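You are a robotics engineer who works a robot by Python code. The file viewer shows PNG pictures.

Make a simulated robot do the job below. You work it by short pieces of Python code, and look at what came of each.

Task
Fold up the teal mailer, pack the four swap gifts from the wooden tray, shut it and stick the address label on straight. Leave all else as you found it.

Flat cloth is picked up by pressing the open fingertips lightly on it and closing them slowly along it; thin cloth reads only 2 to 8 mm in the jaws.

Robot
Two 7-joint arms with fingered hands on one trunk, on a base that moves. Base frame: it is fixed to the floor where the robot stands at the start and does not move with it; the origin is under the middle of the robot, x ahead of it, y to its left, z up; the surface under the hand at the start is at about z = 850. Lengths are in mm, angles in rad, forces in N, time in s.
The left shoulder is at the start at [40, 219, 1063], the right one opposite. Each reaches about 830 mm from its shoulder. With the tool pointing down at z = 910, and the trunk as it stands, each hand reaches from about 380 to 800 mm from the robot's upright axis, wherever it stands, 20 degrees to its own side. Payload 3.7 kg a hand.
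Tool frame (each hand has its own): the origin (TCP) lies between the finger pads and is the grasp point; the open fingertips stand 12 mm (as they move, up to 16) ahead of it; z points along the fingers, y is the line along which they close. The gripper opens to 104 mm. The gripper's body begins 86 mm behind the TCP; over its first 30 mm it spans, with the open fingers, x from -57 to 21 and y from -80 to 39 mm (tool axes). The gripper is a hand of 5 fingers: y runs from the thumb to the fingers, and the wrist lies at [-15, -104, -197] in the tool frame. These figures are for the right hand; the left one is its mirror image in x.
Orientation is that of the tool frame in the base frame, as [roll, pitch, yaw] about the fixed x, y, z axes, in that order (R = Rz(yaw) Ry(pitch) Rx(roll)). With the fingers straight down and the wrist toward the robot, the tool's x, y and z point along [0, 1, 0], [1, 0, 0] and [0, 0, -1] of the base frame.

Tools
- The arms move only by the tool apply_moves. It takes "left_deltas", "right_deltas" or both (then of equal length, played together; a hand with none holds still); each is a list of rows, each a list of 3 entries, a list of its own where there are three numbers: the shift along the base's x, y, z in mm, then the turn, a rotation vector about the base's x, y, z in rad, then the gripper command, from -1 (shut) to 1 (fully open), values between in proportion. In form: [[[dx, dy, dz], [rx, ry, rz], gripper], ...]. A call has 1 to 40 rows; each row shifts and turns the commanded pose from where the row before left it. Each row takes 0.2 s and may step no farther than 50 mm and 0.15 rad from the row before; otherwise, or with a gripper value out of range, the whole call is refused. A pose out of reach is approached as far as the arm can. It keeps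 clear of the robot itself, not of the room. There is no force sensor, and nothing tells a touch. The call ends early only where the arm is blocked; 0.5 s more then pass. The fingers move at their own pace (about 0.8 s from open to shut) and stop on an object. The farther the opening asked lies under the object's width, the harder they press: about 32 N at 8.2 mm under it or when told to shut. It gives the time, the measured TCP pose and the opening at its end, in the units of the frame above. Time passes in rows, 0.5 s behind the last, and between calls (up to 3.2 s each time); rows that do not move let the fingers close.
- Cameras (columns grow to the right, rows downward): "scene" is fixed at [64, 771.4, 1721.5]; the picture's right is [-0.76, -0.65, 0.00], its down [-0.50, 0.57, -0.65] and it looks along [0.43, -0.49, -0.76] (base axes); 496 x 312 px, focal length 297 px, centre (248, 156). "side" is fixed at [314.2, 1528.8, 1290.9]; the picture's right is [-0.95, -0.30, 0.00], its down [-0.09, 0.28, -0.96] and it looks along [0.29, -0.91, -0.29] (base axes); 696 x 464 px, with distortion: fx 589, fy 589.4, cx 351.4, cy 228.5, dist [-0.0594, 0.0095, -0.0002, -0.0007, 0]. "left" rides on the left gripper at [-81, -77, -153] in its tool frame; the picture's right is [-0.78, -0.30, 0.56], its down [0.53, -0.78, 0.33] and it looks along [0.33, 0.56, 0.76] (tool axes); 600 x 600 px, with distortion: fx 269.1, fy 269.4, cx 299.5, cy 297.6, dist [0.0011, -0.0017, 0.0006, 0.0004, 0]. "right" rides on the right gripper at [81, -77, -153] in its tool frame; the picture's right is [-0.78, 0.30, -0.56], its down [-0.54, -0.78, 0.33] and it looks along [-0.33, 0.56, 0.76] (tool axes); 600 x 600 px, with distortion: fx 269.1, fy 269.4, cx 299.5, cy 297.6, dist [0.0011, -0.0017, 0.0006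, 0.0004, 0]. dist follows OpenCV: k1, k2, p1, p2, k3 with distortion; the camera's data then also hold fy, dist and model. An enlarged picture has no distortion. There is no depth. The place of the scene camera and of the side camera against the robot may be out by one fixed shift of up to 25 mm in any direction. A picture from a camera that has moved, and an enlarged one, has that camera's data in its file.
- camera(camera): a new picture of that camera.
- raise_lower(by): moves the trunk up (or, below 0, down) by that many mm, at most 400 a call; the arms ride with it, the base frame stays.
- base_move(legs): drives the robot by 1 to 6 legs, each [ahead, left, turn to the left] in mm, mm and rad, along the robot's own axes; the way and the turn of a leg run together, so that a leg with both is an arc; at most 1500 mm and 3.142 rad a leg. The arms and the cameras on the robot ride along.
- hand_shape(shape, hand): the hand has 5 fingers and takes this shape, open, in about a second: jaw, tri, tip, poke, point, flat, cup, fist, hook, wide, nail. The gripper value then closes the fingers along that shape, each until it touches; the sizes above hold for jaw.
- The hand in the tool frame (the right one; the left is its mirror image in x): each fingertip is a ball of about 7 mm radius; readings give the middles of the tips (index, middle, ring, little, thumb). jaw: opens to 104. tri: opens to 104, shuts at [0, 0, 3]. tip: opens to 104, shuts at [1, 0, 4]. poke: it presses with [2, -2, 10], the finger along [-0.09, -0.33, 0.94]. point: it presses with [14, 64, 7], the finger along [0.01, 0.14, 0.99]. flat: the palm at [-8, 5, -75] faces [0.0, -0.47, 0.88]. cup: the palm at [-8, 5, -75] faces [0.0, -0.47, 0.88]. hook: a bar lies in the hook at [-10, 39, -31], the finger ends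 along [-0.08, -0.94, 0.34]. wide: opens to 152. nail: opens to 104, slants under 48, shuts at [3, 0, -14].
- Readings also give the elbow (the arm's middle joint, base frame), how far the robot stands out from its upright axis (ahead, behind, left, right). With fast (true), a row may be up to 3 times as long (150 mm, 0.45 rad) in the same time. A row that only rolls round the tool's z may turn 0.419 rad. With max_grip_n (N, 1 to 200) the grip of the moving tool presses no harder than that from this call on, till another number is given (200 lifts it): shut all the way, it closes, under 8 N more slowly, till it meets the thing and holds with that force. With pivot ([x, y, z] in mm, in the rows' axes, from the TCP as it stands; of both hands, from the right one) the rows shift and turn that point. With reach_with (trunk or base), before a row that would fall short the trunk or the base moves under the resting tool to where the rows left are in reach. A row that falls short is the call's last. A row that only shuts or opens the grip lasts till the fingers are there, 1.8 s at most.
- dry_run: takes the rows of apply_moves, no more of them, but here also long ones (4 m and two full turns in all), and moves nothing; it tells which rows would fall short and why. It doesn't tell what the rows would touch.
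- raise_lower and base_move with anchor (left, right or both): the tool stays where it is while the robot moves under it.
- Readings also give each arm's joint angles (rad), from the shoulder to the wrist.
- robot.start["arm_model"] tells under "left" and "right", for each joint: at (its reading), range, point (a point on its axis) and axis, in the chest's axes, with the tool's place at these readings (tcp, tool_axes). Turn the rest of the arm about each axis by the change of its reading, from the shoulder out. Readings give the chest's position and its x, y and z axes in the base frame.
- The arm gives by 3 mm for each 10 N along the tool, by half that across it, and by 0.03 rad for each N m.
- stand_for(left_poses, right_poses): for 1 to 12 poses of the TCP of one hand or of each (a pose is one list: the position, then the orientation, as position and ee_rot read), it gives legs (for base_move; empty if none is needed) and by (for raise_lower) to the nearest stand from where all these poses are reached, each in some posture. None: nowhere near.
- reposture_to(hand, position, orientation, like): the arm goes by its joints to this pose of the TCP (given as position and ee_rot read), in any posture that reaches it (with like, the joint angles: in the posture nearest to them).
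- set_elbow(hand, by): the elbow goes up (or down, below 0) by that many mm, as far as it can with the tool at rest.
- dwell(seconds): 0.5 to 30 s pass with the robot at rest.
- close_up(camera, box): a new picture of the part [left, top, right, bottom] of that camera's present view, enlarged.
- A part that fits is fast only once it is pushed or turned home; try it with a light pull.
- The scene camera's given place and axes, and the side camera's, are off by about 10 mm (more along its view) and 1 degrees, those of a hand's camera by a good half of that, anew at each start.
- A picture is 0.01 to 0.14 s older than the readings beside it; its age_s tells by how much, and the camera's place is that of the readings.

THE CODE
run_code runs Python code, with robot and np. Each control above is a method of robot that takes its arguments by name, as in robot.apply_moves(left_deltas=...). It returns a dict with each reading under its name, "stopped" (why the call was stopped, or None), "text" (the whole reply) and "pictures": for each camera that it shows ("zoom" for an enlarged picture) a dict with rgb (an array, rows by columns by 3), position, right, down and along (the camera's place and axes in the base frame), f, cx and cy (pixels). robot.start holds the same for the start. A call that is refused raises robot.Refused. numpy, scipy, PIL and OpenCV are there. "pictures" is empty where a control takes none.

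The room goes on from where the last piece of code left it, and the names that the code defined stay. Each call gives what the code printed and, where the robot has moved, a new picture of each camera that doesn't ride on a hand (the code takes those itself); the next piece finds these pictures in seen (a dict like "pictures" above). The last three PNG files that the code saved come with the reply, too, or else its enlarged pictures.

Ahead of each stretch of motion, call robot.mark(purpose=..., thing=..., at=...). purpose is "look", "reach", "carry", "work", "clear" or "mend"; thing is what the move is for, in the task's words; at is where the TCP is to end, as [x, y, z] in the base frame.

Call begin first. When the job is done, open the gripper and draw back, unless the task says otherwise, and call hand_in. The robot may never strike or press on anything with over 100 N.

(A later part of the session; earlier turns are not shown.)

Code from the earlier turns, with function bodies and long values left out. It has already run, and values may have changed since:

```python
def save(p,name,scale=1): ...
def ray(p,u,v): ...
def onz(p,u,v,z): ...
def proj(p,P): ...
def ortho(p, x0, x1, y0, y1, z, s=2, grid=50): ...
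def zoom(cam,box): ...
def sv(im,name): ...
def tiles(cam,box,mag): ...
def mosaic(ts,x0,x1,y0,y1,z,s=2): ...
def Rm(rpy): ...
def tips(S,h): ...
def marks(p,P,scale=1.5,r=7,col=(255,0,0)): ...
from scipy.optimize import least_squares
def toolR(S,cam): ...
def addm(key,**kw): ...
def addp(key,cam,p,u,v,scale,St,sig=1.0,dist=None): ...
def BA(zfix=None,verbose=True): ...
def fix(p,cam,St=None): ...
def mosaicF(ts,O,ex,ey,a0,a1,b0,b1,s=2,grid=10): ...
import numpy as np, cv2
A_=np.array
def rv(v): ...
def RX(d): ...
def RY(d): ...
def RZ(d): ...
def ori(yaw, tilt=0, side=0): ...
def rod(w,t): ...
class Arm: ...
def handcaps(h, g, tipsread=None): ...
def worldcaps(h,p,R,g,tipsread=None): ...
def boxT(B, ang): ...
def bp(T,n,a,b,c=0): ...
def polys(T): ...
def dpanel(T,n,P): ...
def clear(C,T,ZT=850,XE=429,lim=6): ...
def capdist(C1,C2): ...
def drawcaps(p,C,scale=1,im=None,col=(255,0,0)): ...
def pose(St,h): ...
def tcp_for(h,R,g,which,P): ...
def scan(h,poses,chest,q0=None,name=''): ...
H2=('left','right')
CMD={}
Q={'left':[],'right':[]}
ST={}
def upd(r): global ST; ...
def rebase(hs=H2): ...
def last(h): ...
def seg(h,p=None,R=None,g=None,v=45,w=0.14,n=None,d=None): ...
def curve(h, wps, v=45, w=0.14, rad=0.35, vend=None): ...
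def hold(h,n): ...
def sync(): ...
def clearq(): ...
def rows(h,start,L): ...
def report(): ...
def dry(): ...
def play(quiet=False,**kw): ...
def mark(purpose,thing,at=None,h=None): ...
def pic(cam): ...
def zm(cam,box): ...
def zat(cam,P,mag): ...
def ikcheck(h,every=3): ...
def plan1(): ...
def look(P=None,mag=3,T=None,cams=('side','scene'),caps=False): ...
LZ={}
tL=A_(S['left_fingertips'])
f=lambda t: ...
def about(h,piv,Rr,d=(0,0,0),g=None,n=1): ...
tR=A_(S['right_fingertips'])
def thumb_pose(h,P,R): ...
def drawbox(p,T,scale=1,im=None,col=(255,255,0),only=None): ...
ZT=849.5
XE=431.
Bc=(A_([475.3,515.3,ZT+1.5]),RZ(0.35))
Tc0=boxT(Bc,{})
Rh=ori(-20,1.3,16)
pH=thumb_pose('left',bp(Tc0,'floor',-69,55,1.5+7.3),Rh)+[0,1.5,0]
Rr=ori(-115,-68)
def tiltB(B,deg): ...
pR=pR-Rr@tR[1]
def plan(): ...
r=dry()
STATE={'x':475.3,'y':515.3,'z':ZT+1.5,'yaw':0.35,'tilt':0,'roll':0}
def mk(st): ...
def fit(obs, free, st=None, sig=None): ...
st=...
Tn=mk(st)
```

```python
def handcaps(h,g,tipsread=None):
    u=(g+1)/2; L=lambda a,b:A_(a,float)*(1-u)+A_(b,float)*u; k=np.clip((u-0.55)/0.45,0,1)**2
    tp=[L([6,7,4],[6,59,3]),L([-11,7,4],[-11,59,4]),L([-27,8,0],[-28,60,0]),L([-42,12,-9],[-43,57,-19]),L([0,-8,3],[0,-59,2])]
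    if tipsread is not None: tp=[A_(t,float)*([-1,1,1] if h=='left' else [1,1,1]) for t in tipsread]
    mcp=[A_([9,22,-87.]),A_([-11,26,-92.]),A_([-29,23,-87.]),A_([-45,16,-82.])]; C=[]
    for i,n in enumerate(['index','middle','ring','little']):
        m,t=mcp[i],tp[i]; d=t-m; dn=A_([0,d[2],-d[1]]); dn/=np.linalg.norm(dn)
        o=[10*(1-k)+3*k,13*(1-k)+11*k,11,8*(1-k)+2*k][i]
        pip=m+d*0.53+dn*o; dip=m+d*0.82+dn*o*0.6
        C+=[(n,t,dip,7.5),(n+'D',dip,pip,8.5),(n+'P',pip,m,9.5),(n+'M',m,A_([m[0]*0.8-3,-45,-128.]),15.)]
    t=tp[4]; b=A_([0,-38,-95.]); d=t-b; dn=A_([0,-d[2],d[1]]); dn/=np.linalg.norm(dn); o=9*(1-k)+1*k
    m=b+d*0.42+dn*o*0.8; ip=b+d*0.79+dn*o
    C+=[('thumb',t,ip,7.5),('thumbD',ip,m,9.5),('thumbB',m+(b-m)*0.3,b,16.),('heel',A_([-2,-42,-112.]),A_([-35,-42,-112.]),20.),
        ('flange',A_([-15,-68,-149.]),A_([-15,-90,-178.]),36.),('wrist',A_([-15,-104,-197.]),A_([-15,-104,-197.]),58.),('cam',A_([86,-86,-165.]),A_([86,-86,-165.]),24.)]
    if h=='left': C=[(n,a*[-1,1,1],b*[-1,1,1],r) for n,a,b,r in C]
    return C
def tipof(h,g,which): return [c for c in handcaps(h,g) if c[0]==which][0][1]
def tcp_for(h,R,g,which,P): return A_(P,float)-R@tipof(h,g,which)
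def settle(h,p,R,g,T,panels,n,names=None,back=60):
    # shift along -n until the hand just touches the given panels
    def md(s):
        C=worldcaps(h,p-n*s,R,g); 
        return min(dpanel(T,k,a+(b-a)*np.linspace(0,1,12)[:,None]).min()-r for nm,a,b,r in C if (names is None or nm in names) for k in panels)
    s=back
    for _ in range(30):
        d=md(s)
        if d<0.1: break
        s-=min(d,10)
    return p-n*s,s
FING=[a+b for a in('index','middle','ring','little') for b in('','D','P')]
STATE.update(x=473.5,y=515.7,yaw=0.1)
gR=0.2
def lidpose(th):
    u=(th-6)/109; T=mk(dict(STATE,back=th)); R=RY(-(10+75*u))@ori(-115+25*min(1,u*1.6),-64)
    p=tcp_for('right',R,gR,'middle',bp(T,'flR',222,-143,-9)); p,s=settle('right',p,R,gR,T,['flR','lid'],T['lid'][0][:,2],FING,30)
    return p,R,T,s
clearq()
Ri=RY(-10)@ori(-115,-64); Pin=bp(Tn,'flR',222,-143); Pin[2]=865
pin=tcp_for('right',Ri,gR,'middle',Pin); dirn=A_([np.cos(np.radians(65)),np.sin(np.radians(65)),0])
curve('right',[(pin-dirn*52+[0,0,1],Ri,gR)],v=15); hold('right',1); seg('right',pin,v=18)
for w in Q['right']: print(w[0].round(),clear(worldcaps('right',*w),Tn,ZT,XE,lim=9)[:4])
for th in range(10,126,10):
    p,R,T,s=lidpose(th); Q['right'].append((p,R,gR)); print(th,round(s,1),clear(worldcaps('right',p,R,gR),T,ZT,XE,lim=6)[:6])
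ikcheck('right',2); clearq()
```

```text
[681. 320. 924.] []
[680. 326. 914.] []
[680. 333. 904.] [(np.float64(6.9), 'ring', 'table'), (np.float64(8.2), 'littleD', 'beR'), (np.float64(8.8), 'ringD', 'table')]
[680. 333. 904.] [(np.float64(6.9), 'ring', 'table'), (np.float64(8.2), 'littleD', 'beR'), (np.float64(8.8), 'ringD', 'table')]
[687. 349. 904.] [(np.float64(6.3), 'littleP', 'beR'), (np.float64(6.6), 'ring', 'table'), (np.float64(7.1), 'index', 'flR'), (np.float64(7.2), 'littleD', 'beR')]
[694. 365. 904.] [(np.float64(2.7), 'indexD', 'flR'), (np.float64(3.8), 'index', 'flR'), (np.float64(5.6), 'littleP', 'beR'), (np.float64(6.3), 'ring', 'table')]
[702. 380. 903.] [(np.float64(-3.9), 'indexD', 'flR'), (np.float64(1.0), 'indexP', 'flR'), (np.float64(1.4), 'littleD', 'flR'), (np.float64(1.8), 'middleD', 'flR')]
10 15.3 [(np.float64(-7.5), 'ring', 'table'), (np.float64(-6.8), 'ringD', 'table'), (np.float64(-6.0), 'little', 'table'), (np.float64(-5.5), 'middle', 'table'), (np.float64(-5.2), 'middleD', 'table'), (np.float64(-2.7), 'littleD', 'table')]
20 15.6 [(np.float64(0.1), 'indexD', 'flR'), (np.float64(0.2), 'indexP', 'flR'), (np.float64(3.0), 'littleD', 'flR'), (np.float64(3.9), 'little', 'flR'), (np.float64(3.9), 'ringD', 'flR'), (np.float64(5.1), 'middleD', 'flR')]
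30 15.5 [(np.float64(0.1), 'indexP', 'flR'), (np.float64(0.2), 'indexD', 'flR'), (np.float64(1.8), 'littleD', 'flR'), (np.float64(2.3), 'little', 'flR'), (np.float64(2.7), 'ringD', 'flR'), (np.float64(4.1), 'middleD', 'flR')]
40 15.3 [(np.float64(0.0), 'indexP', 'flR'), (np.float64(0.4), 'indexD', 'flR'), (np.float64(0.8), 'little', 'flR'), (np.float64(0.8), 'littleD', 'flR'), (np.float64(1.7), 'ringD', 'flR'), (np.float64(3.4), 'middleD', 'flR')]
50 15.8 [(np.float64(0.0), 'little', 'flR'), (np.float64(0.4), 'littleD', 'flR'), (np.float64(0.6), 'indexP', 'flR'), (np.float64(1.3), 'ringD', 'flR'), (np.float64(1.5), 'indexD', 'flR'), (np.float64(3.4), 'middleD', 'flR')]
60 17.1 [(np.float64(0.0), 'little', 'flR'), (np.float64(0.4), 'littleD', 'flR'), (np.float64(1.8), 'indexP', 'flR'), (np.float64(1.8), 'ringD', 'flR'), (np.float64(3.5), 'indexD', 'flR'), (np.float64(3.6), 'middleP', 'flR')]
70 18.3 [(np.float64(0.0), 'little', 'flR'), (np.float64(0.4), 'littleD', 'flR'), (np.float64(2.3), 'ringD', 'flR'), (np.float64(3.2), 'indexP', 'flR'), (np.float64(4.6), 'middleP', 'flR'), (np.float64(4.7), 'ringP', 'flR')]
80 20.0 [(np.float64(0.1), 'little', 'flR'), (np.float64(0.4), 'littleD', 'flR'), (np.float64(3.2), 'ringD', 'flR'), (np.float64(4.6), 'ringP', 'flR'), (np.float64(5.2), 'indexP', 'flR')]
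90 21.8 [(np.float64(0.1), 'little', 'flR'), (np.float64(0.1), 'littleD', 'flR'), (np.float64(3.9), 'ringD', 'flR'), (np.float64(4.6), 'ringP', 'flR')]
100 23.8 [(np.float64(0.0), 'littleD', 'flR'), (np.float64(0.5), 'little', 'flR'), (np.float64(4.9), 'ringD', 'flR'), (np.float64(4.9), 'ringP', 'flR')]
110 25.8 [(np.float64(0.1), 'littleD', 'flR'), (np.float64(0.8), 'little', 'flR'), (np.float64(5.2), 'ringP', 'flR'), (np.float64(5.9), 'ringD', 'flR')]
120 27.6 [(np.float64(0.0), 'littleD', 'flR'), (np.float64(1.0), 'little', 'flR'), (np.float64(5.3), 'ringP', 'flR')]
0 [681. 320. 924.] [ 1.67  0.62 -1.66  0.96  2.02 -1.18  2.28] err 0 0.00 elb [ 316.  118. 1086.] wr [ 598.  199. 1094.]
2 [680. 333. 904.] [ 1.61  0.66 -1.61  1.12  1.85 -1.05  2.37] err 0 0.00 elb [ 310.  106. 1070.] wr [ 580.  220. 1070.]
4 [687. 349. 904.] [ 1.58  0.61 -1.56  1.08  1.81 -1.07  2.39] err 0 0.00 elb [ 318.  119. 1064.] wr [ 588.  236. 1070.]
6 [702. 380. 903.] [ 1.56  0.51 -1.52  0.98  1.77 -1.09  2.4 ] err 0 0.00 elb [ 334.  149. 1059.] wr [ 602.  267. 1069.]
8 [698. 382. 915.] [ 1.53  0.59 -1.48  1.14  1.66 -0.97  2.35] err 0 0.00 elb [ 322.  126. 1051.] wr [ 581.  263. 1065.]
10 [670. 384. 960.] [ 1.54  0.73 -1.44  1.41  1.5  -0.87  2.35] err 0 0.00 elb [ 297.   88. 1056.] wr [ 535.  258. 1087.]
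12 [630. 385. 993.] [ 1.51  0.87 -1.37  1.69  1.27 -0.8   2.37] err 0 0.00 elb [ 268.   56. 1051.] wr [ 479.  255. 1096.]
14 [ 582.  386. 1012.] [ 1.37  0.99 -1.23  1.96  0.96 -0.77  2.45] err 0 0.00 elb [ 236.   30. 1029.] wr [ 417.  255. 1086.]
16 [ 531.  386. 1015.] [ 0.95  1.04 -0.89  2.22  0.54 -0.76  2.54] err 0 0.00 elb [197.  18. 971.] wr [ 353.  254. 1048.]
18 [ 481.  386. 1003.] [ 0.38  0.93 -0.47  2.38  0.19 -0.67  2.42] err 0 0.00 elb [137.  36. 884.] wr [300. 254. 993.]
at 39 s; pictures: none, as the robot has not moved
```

```python
def lidpose(th):
    u=(th-6)/109; T=mk(dict(STATE,back=th)); R=RY(-(7+78*u))@ori(-115+25*min(1,u*1.6),-71)
    p=tcp_for('right',R,gR,'middle',bp(T,'flR',222,-146,-9)); p,s=settle('right',p,R,gR,T,['flR','lid'],T['lid'][0][:,2],FING,30)
    return p,R,T,s
clearq()
Ri=RY(-7)@ori(-115,-71); Pin=bp(Tn,'flR',222,-146); Pin[2]=866
pin=tcp_for('right',Ri,gR,'middle',Pin)+[1,1,0]
curve('right',[(pin-dirn*50+[0,0,1],Ri,gR)],v=12); hold('right',1); seg('right',pin,v=18)
for w in Q['right']: print(w[0].round(),[(float(a),b,c) for a,b,c in clear(worldcaps('right',*w),Tn,ZT,XE,lim=7)[:4]])
mark('reach','teal mailer',h='right'); play()
print(ST['right_fingertips']); print(tips(ST,'right'))
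sv(look([670,380,880],4,Tn,caps=True),'a.png'); sv(look(None,1,None,('left','right')),'b.png')
```

```text
[682. 318. 924.] []
[682. 324. 915.] []
[682. 329. 906.] []
[682. 329. 906.] []
[689. 344. 905.] []
[696. 359. 905.] [(4.7, 'indexD', 'flR'), (5.5, 'index', 'flR')]
[703. 374. 905.] [(-0.1, 'indexD', 'flR'), (2.8, 'little', 'flR'), (3.1, 'littleD', 'flR'), (3.7, 'ringD', 'flR')]
l at [456.  549.6 867.1] off [-2.1 -2.   0.3] [0.4 0.4 0.1] w 95.1 q [ 1.37  0.43 -1.49  2.18  0.49 -1.76  1.14] elb [327.7, 840.6, 1005.9]
r at [700.9 372.7 908. ] off [-1.8 -1.5  3.2] [ 0.1  0.2 -0.3] w 61.1 q [ 1.63  0.55 -1.71  0.97  2.07 -0.97  2.26] elb [327.3, 137.9, 1078.4]
t 40.8 stopped None chest [5.2, 503.1, 1062.8]
[[5.8, 38.3, 4.2], [-11.6, 37.9, 4.1], [-27.1, 39.0, -0.3], [-42.3, 40.9, -13.1], [0.1, -39.4, 3.7]]
[[706.97 362.59 870.86]
 [691.31 370.06 869.41]
 [675.43 372.59 867.91]
 [656.11 367.58 867.98]
 [703.63 387.37 944.65]]
at 42 s; pictures: scene, side, a.png, b.png
```

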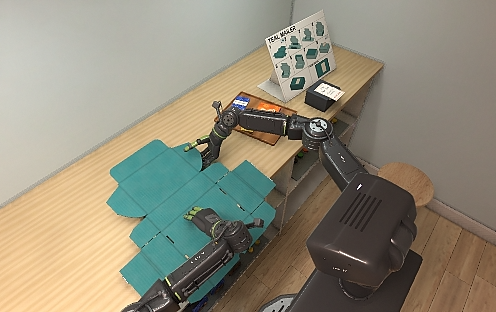

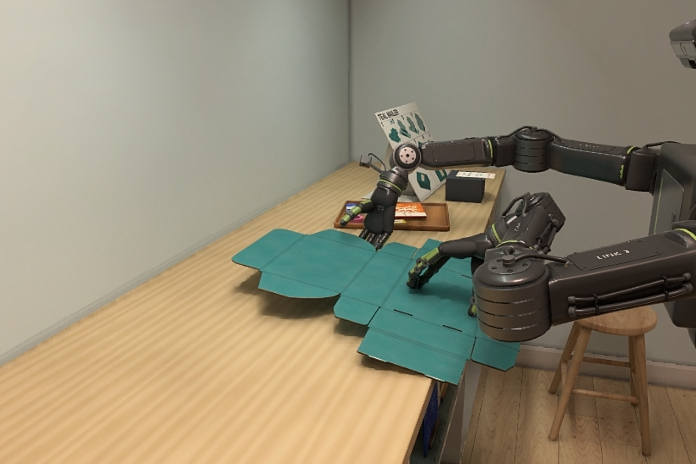

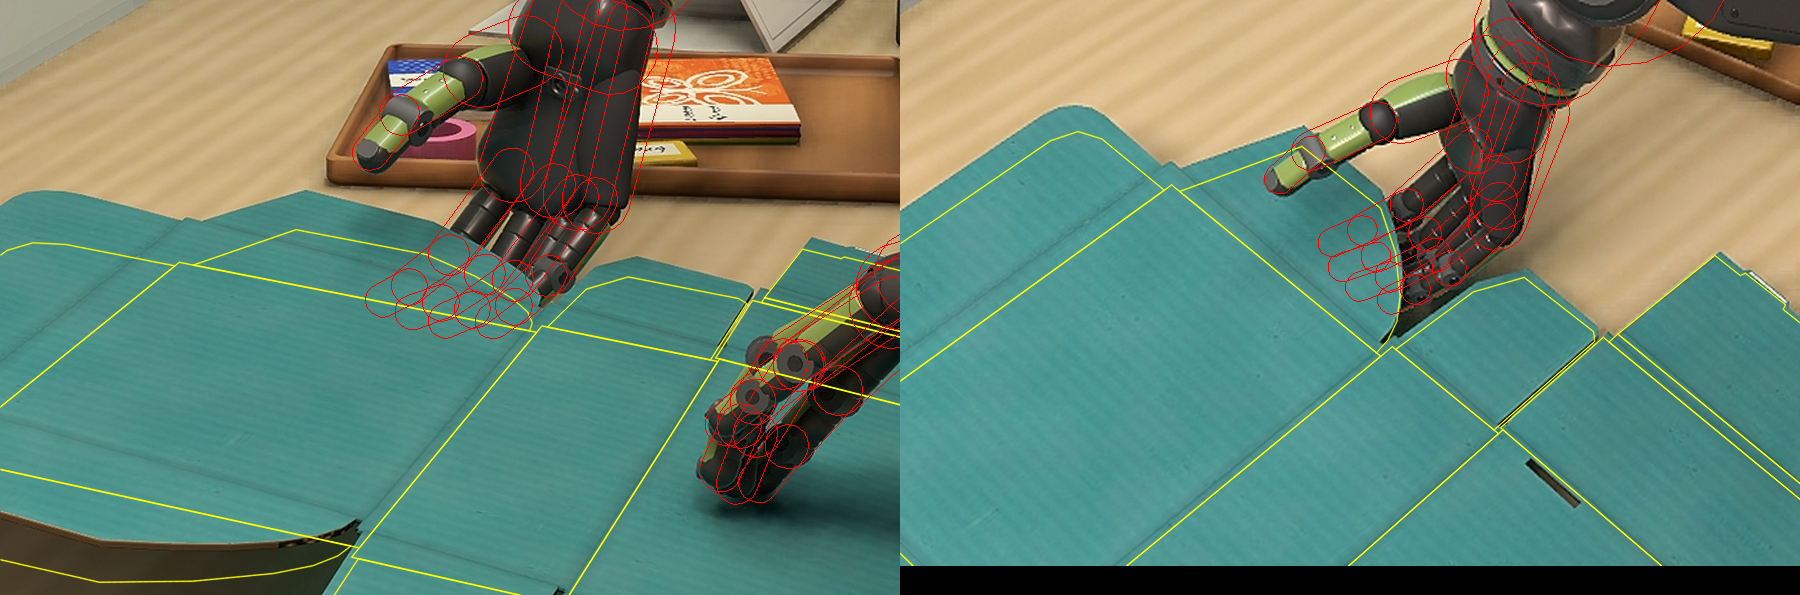

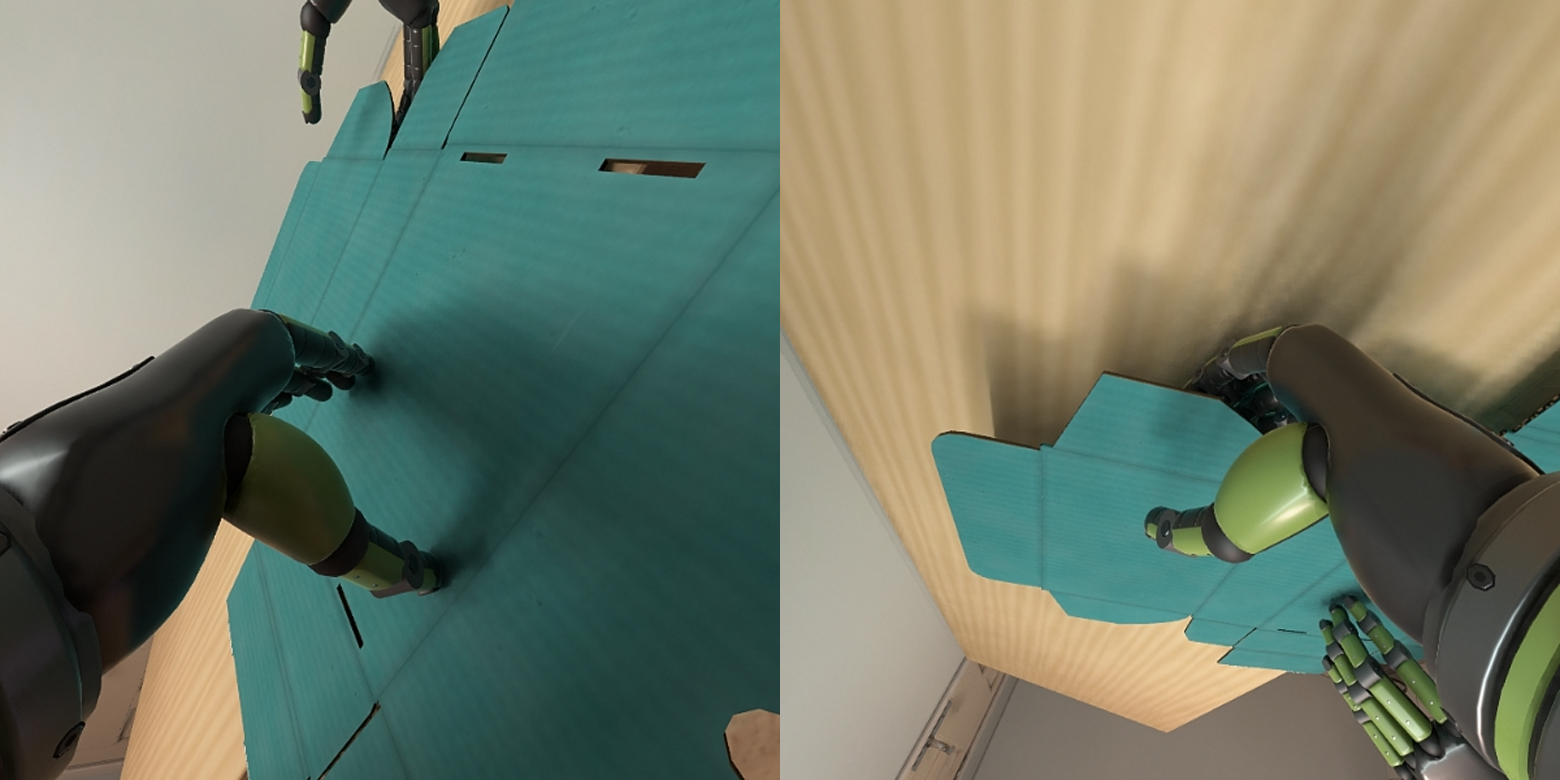

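```python
clearq()
about('left',[XE+1,515,ZT],RY(11),n=3)
Rh2=ori(-20,-3,6); Pi=last('left')[0]+last('left')[1]@tL[0]; Pi[2]=ZT+3+7.3-3.8
seg('left',Pi-Rh2@tL[0],Rh2,n=2)
hold('right',3)
for th in (20,28,36,44,52,60):
    p,R,T,s=lidpose(th); seg('right',p+[1,1,-2],R,n=1)
print([capdist(worldcaps('left',*Q['left'][min(i,len(Q['left'])-1)]),worldcaps('right',*b))[0] for i,b in enumerate(Q['right'])])
mark('work','teal mailer',h='right'); play()
print(ST['left_fingertips']); print(tips(ST,'left'))
Tn=mk(dict(STATE,back=55,lid=5))
sv(look([580,500,920],1.8,Tn),'a.png'); sv(look(None,1,Tn,('left','right')),'b.png')
```

```text
[np.float64(199.6), np.float64(198.8), np.float64(198.4), np.float64(202.3), np.float64(202.4), np.float64(201.3), np.float64(195.5), np.float64(183.9), np.float64(172.5)]
Traceback (most recent call last):
  File "code34", line 10, in <module>
    mark('work','teal mailer',h='right'); play()
                                          ~~~~^^
Refused: row 4 steps farther than a row can; nothing moved
at 42 s; pictures: scene, side
```

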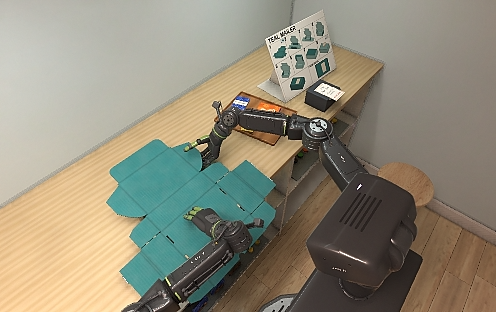

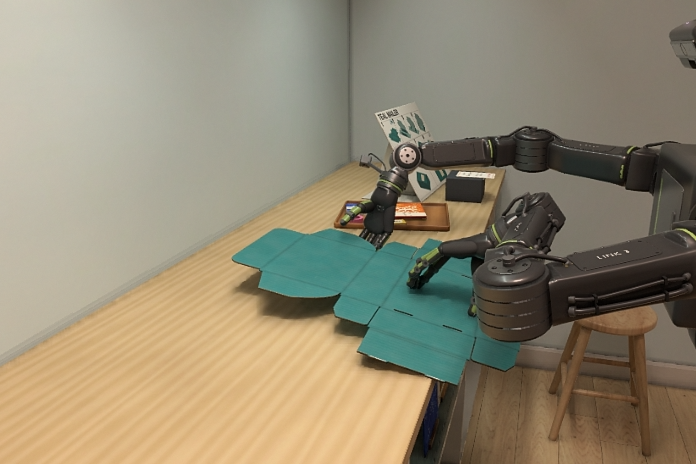

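```python
clearq()
about('left',[XE+1,515,ZT],RY(11),n=3)
Rh2=ori(-20,-3,6); Pi=last('left')[0]+last('left')[1]@tL[0]; Pi[2]=ZT+3+7.3-3.8
seg('left',Pi-Rh2@tL[0],Rh2,n=2)
hold('right',3)
for th in (14,20,28,36,44,52,60):
    p,R,T,s=lidpose(th); p=p+[1,1,-2]
    if th==14: p[2]=max(p[2],last('right')[0][2]+1)
    seg('right',p,R)
print([w[0].round() for w in Q['right']])
mark('work','teal mailer',h='right'); play()
print(ST['left_fingertips']); print(tips(ST,'left'))
Tn=mk(dict(STATE,back=55,lid=5))
sv(look([580,500,920],1.8,Tn),'a.png'); sv(look(None,1,Tn,('left','right')),'b.png')
```

```text
[array([703., 374., 905.]), array([703., 374., 905.]), array([703., 374., 905.]), array([702., 375., 906.]), array([696., 375., 920.]), array([687., 376., 938.]), array([675., 377., 955.]), array([661., 377., 970.]), array([645., 378., 983.]), array([627., 379., 994.])]
l at [462.8 547.3 868. ] off [ 1.3 -4.9  5.3] [-0.2 -1.2 -0.2] w 101.4 q [ 1.33  0.49 -1.28  2.02  0.85 -1.6   1.  ] elb [318.6, 854.8, 1002.4]
r at [626.  374.5 995.1] off [-1.5 -4.1  1.1] [ 0.2 -0.1 -0.2] w 62.6 q [ 1.75  0.91 -1.75  1.63  1.68 -0.53  2.12] elb [256.0, 50.0, 1099.9]
t 44.4 stopped None chest [3.1, 502.5, 1064.7]
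[[-5.1, 59.2, 3.2], [9.6, 57.9, 4.0], [26.9, 59.5, -0.3], [42.4, 57.2, -18.9], [-0.7, -59.0, 2.1]]
[[516.59 522.5  862.35]
 [520.47 536.73 863.19]
 [527.93 551.81 869.3 ]
 [531.   564.94 889.54]
 [407.22 567.23 867.75]]
at 45 s; pictures: scene, side, a.png, b.png
```

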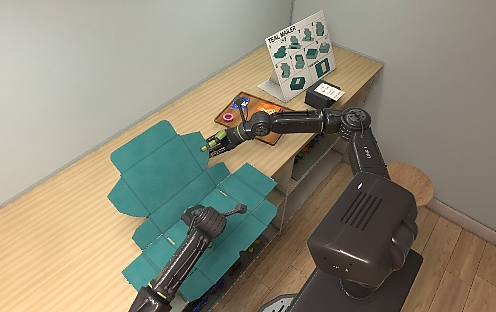

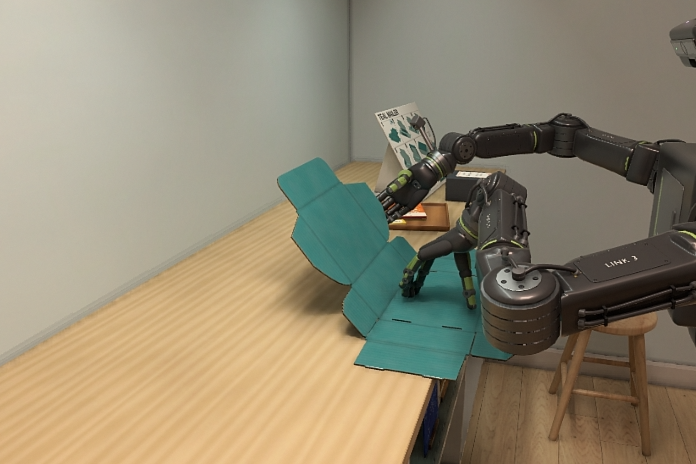

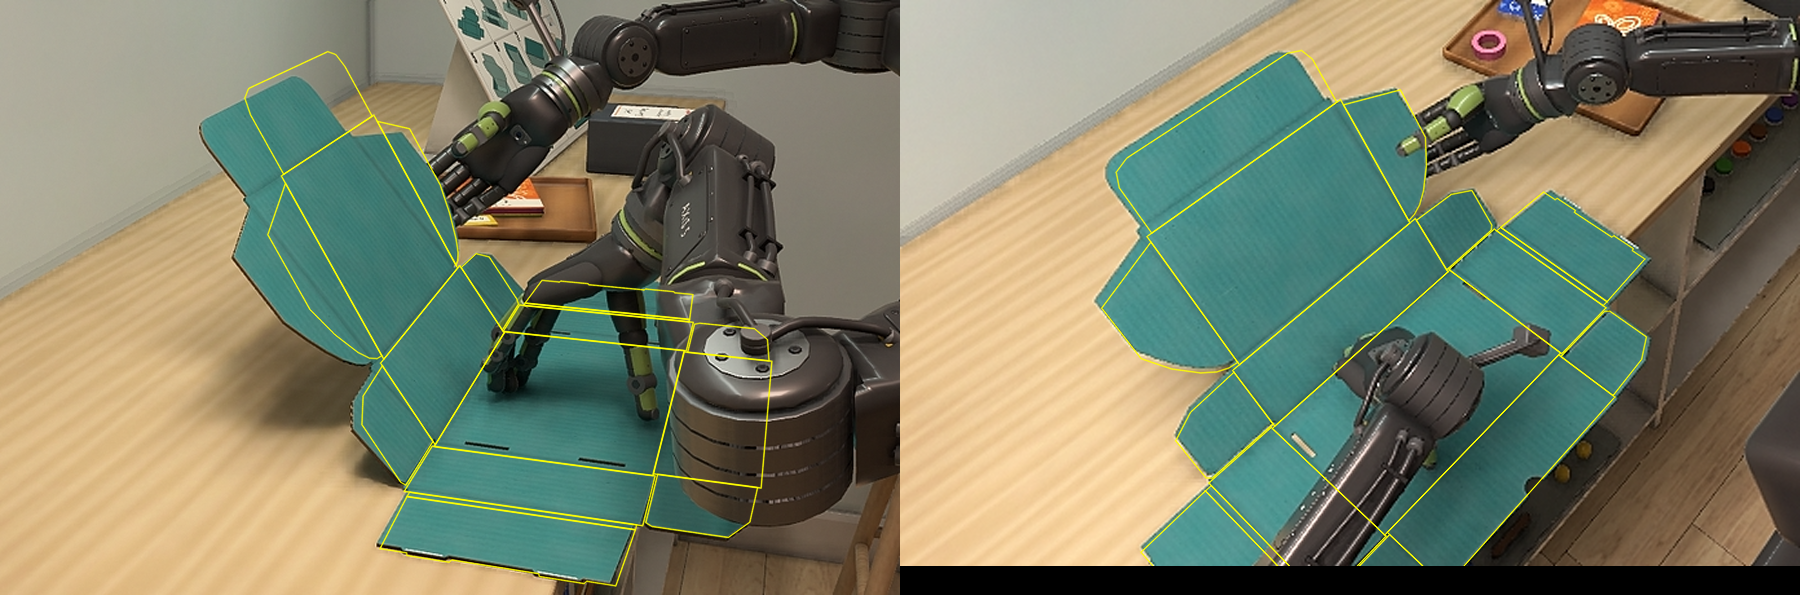

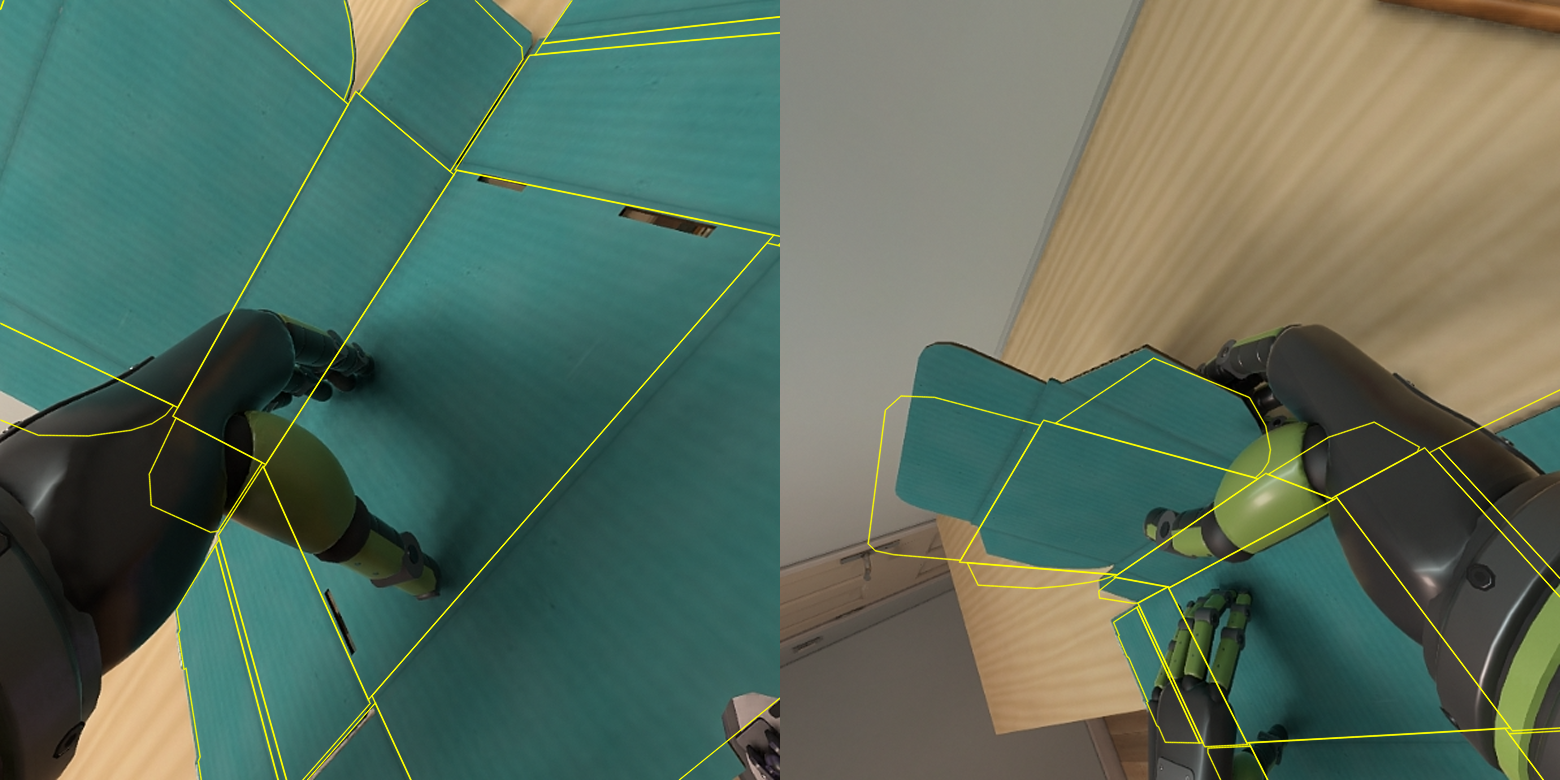

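```python
st=fit([('side',233,257,'flL',286,180),('side',402,133,'flR',286,-180),('side',377,543,'inL',76,280.6),('side',612,582,'inL',-76,280.6),('side',246,199,'lid',315.4,114.5),('side',354,132,'lid',315.4,-114.5),('side',355,400,'beL',151,175),('side',352,428,'beL',138.5,200),
 ('right',367,346,'flR',286,-180),('right',270,381,'lid',315.4,-114.5),('scene',495,88,'flR',286,-180),('scene',195,303,'flL',286,180),('scene',749,259,'inR',-76,-280.6),('scene',650,190,'inR',76,-280.6),('scene',275,434,'beL',138.5,200)],['x','y','yaw','tilt','roll','back','lid','flR','flL'],dict(STATE,back=50))
Tn=mk(st)
sv(np.hstack([drawbox(LZ['side'][0],Tn,LZ['side'][1])[:590],drawbox(LZ['right'][0],Tn,1.3)[150:740]]),'a.png')
for th in (100,110,115,120,125): print(th,[(float(a),b,c) for a,b,c in clear(worldcaps('left',*pose(ST,'left'),1),mk(dict(STATE,back=th,lid=5)),ZT,XE,lim=15) if c not in('floor','table')][:3])
```

```text
{'x': 471.3, 'y': 514.5, 'yaw': -0.8, 'tilt': 1.2, 'roll': -0.8, 'back': 45.0, 'lid': 4.7, 'flR': 14.0, 'flL': -2.5} res [0.2 1.7 1.8 4.4 1.6 5.2 1.2 1.  1.6 3.6 0.7 1.9 0.8 1.7 2.1]
100 [(7.7, 'little', 'back'), (10.0, 'ringD', 'back'), (10.4, 'littleD', 'back')]
110 [(-1.6, 'ringP', 'back'), (-0.9, 'ringP', 'lid'), (-0.6, 'ringD', 'back')]
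115 [(-10.0, 'ringM', 'lid'), (-8.5, 'middleM', 'lid'), (-7.8, 'ringP', 'back')]
120 [(-25.6, 'wrist', 'tuck'), (-15.0, 'littleM', 'lid'), (-15.0, 'middleM', 'lid')]
125 [(-50.6, 'wrist', 'tuck'), (-26.3, 'flange', 'tuck'), (-23.9, 'flange', 'lid')]
at 45 s; pictures: a.png
```

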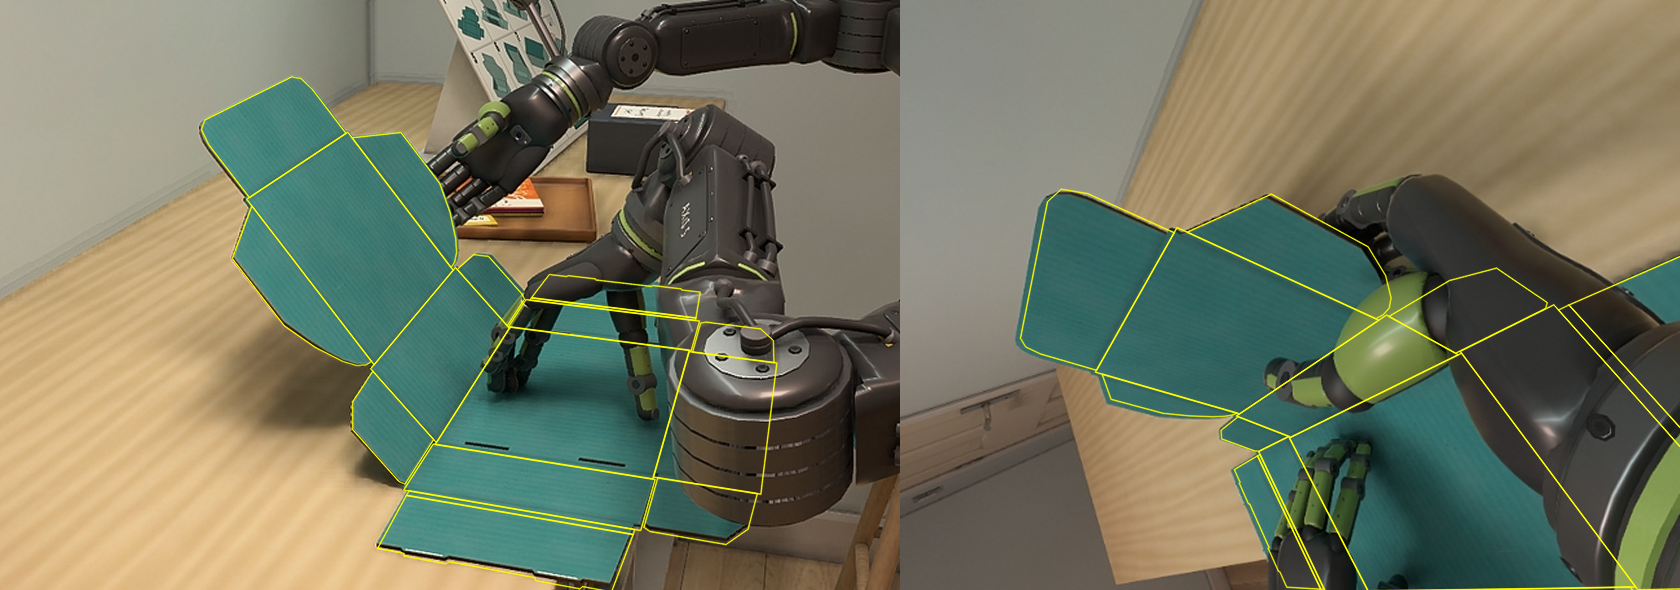

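```python
STATE.update(x=472.5,y=515.,yaw=-0.4)
Pi_cmd=CMD['left'][0]+CMD['left'][1]@tL[0]; Pi_m=tips(ST,'left')[0].copy(); Pi_m[2]=860
for yaw,side in((-20,6),(0,6),(12,6),(0,14),(0,-2)):
    R=ori(yaw,0,side); C=worldcaps('left',Pi_m-R@tL[0],R,1)
    print(yaw,side,[(th,)+tuple([(float(a),b,c) for a,b,c in clear(C,mk(dict(STATE,back=th,lid=5)),ZT,XE,lim=30) if c not in('floor','table')][:1]) for th in(110,115,120)])
    for th in (122,130):
        p,Rq,T,s=lidpose(th); print('   ',th,capdist(C,worldcaps('right',p,Rq,gR)))
```

```text
-20 6 [(110, (-1.3, 'ringP', 'back')), (115, (-7.7, 'ringM', 'lid')), (120, (-18.0, 'wrist', 'tuck'))]
    122 (np.float64(91.7), 'cam', 'thumb')
    130 (np.float64(83.8), 'cam', 'thumb')
0 6 [(110, (5.0, 'thumb', 'front')), (115, (-2.6, 'middleM', 'lid')), (120, (-13.6, 'middleM', 'lid'))]
    122 (np.float64(36.1), 'cam', 'thumbD')
    130 (np.float64(31.9), 'cam', 'thumb')
12 6 [(110, (6.0, 'thumb', 'front')), (115, (-1.9, 'middleM', 'lid')), (120, (-13.3, 'wrist', 'tuck'))]
    122 (np.float64(3.3), 'cam', 'thumbD')
    130 (np.float64(8.3), 'cam', 'thumb')
0 14 [(110, (5.6, 'thumb', 'front')), (115, (-2.7, 'middleM', 'lid')), (120, (-13.7, 'middleM', 'lid'))]
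    122 (np.float64(19.2), 'cam', 'thumbD')
    130 (np.float64(10.8), 'cam', 'thumbD')
0 -2 [(110, (4.4, 'thumb', 'front')), (115, (-1.5, 'middleM', 'lid')), (120, (-12.4, 'middleM', 'lid'))]
    122 (np.float64(56.4), 'cam', 'thumb')
    130 (np.float64(52.6), 'cam', 'thumb')
at 45 s; pictures: none, as the robot has not moved
```

```python
clearq()
Pm=CMD['left'][0]+CMD['left'][1]@((tL[0]+tL[1])/2); Rh3=ori(-8,-2,4)
seg('left',Pm-Rh3@((tL[0]+tL[1])/2),Rh3,n=4)
for th in (69,78,87,96,105,113,120,126):
    p,R,T,s=lidpose(th); seg('right',p+[1,3,-1],R)
ikcheck('right',2); r=dry()
if 'every row is in reach' in r['text']:
    mark('work','teal mailer',h='right'); play()
    print(tips(ST,'left'))
    Tn=mk(dict(STATE,back=112,lid=5,flR=14))
    sv(look([520,500,950],1.8,Tn),'a.png'); sv(look(None,1,Tn,('left','right')),'b.png')
```

```text
0 [ 603.  379. 1005.] [ 1.74  0.97 -1.72  1.75  1.51 -0.5   2.18] err 0 0.00 elb [ 241.   35. 1094.] wr [ 462.  227. 1089.]
2 [ 558.  380. 1015.] [ 1.54  1.11 -1.52  2.    1.   -0.47  2.44] err 0 0.00 elb [ 207.   10. 1061.] wr [ 404.  227. 1070.]
4 [ 511.  380. 1012.] [ 0.98  1.17 -1.02  2.21  0.52 -0.48  2.58] err 0 0.00 elb [168.  -2. 996.] wr [ 348.  228. 1031.]
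6 [473. 380. 999.] [ 0.37  1.06 -0.49  2.32  0.29 -0.43  2.42] err 0 0.00 elb [123.  12. 918.] wr [310. 228. 988.]
7 [459. 380. 991.] [ 0.19  0.97 -0.35  2.34  0.26 -0.38  2.28] err 0 0.00 elb [100.  26. 886.] wr [297. 228. 968.]
8 rows: every row is in reach
left fingertips at the last pose, as now bent (base frame): [[517.0, 525.0, 857.0], [518.0, 542.0, 857.0], [521.0, 557.0, 862.0], [522.0, 572.0, 882.0], [400.0, 547.0, 862.0]]
right fingertips at the last pose, as now bent (base frame): [[494.0, 370.0, 1000.0], [495.0, 370.0, 983.0], [495.0, 366.0, 966.0], [493.0, 355.0, 952.0], [422.0, 394.0, 991.0]]
l at [459.8 536.6 864.7] off [ 0.8 -3.8  3. ] [ 0.  -0.8  0.1] w 102.0 q [ 1.31  0.41 -1.29  2.01  0.79 -1.73  1.23] elb [328.8, 836.7, 993.7]
r at [457.  377.4 994.2] off [-1.8 -3.1  2.9] [-0.2 -0.1  0. ] w 63.0 q [ 0.45  1.21 -0.71  2.35 -0.34 -0.39  3.03] elb [113.6, -6.7, 959.7]
t 46.7 stopped None chest [3.3, 501.1, 1066.0]
[[517.68 523.64 859.87]
 [521.08 538.64 860.04]
 [522.46 554.95 865.65]
 [522.55 569.19 885.36]
 [401.78 545.01 864.08]]
at 47 s; pictures: scene, side, a.png, b.png
```

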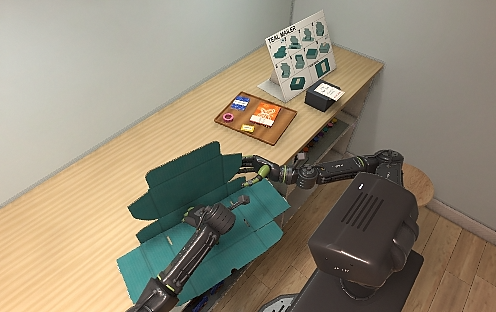

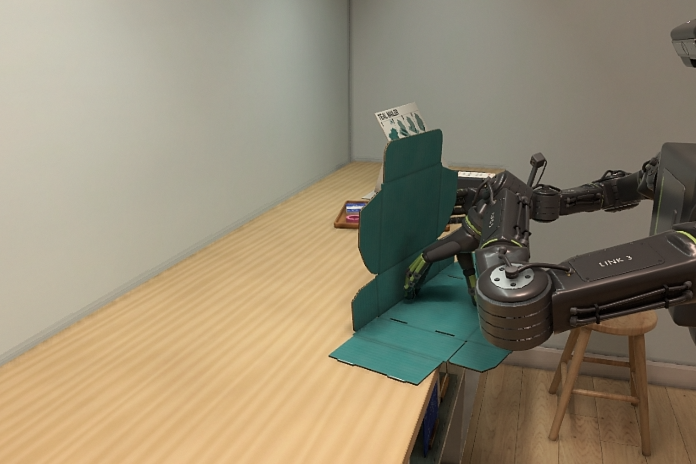

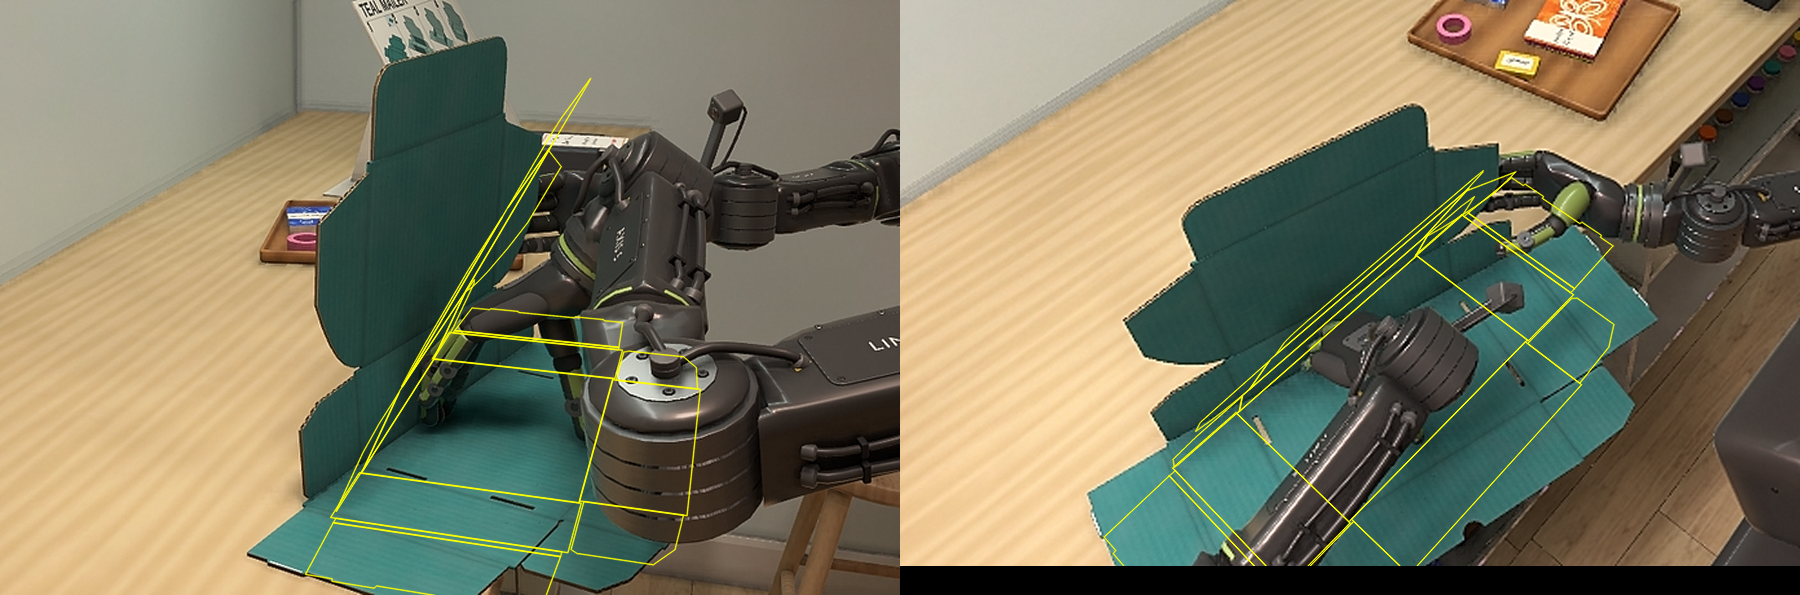

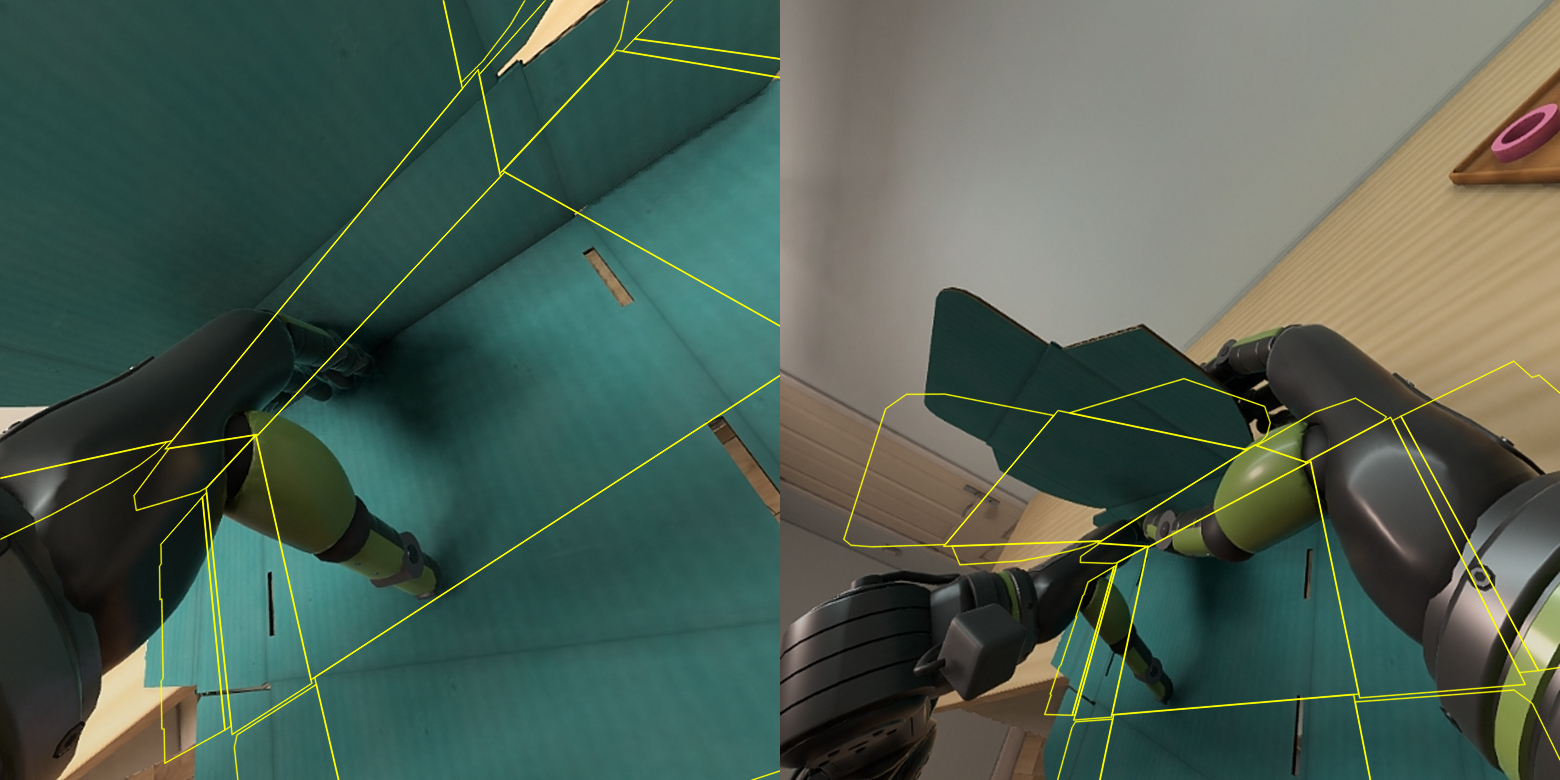

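```python
st=fit([('side',247,552,'inL',76,280.6),('side',319,224,'flL',286,180),('side',316,303,'flL',225,180),('side',370,162,'lid',315.4,114.5),('side',504,114,'lid',315.4,-114.5),('side',302,428,'beL',138.5,200),('side',305,494,'beL',89,200),('side',592,588,'feL',-138.5,200),
 ('right',364,326,'flR',286,-180),('right',275,343,'lid',315.4,-114.5),('scene',598,145,'flR',286,-180),('scene',226,321,'flL',286,180),('scene',755,323,'inR',-76,-280.6),('scene',676,225,'inR',76,-280.6),('scene',252,413,'beL',138.5,200),('scene',189,494,'inL',76,280.6),('scene',735,405,'feR',-138.5,-200)],['x','y','yaw','tilt','back','lid','flR','flL'],dict(STATE,back=92,yaw=-14))
Tn=mk(st)
sv(np.hstack([drawbox(LZ['side'][0],Tn,LZ['side'][1])[:565],drawbox(LZ['scene'][0],Tn,LZ['scene'][1])[:565]]),'a.png')
sv(np.hstack([drawbox(LZ[h][0],Tn,1.3) for h in H2]),'b.png')
```

```text
{'x': 447.5, 'y': 531.5, 'yaw': -15.6, 'tilt': 0.3, 'back': 85.3, 'lid': 6.1, 'flR': 6.9, 'flL': -0.3} res [1.5 0.5 2.7 1.6 0.6 1.3 0.6 2.3 0.6 0.6 1.2 0.7 4.5 2.1 0.7 2.6 0.4]
at 47 s; pictures: a.png, b.png
```

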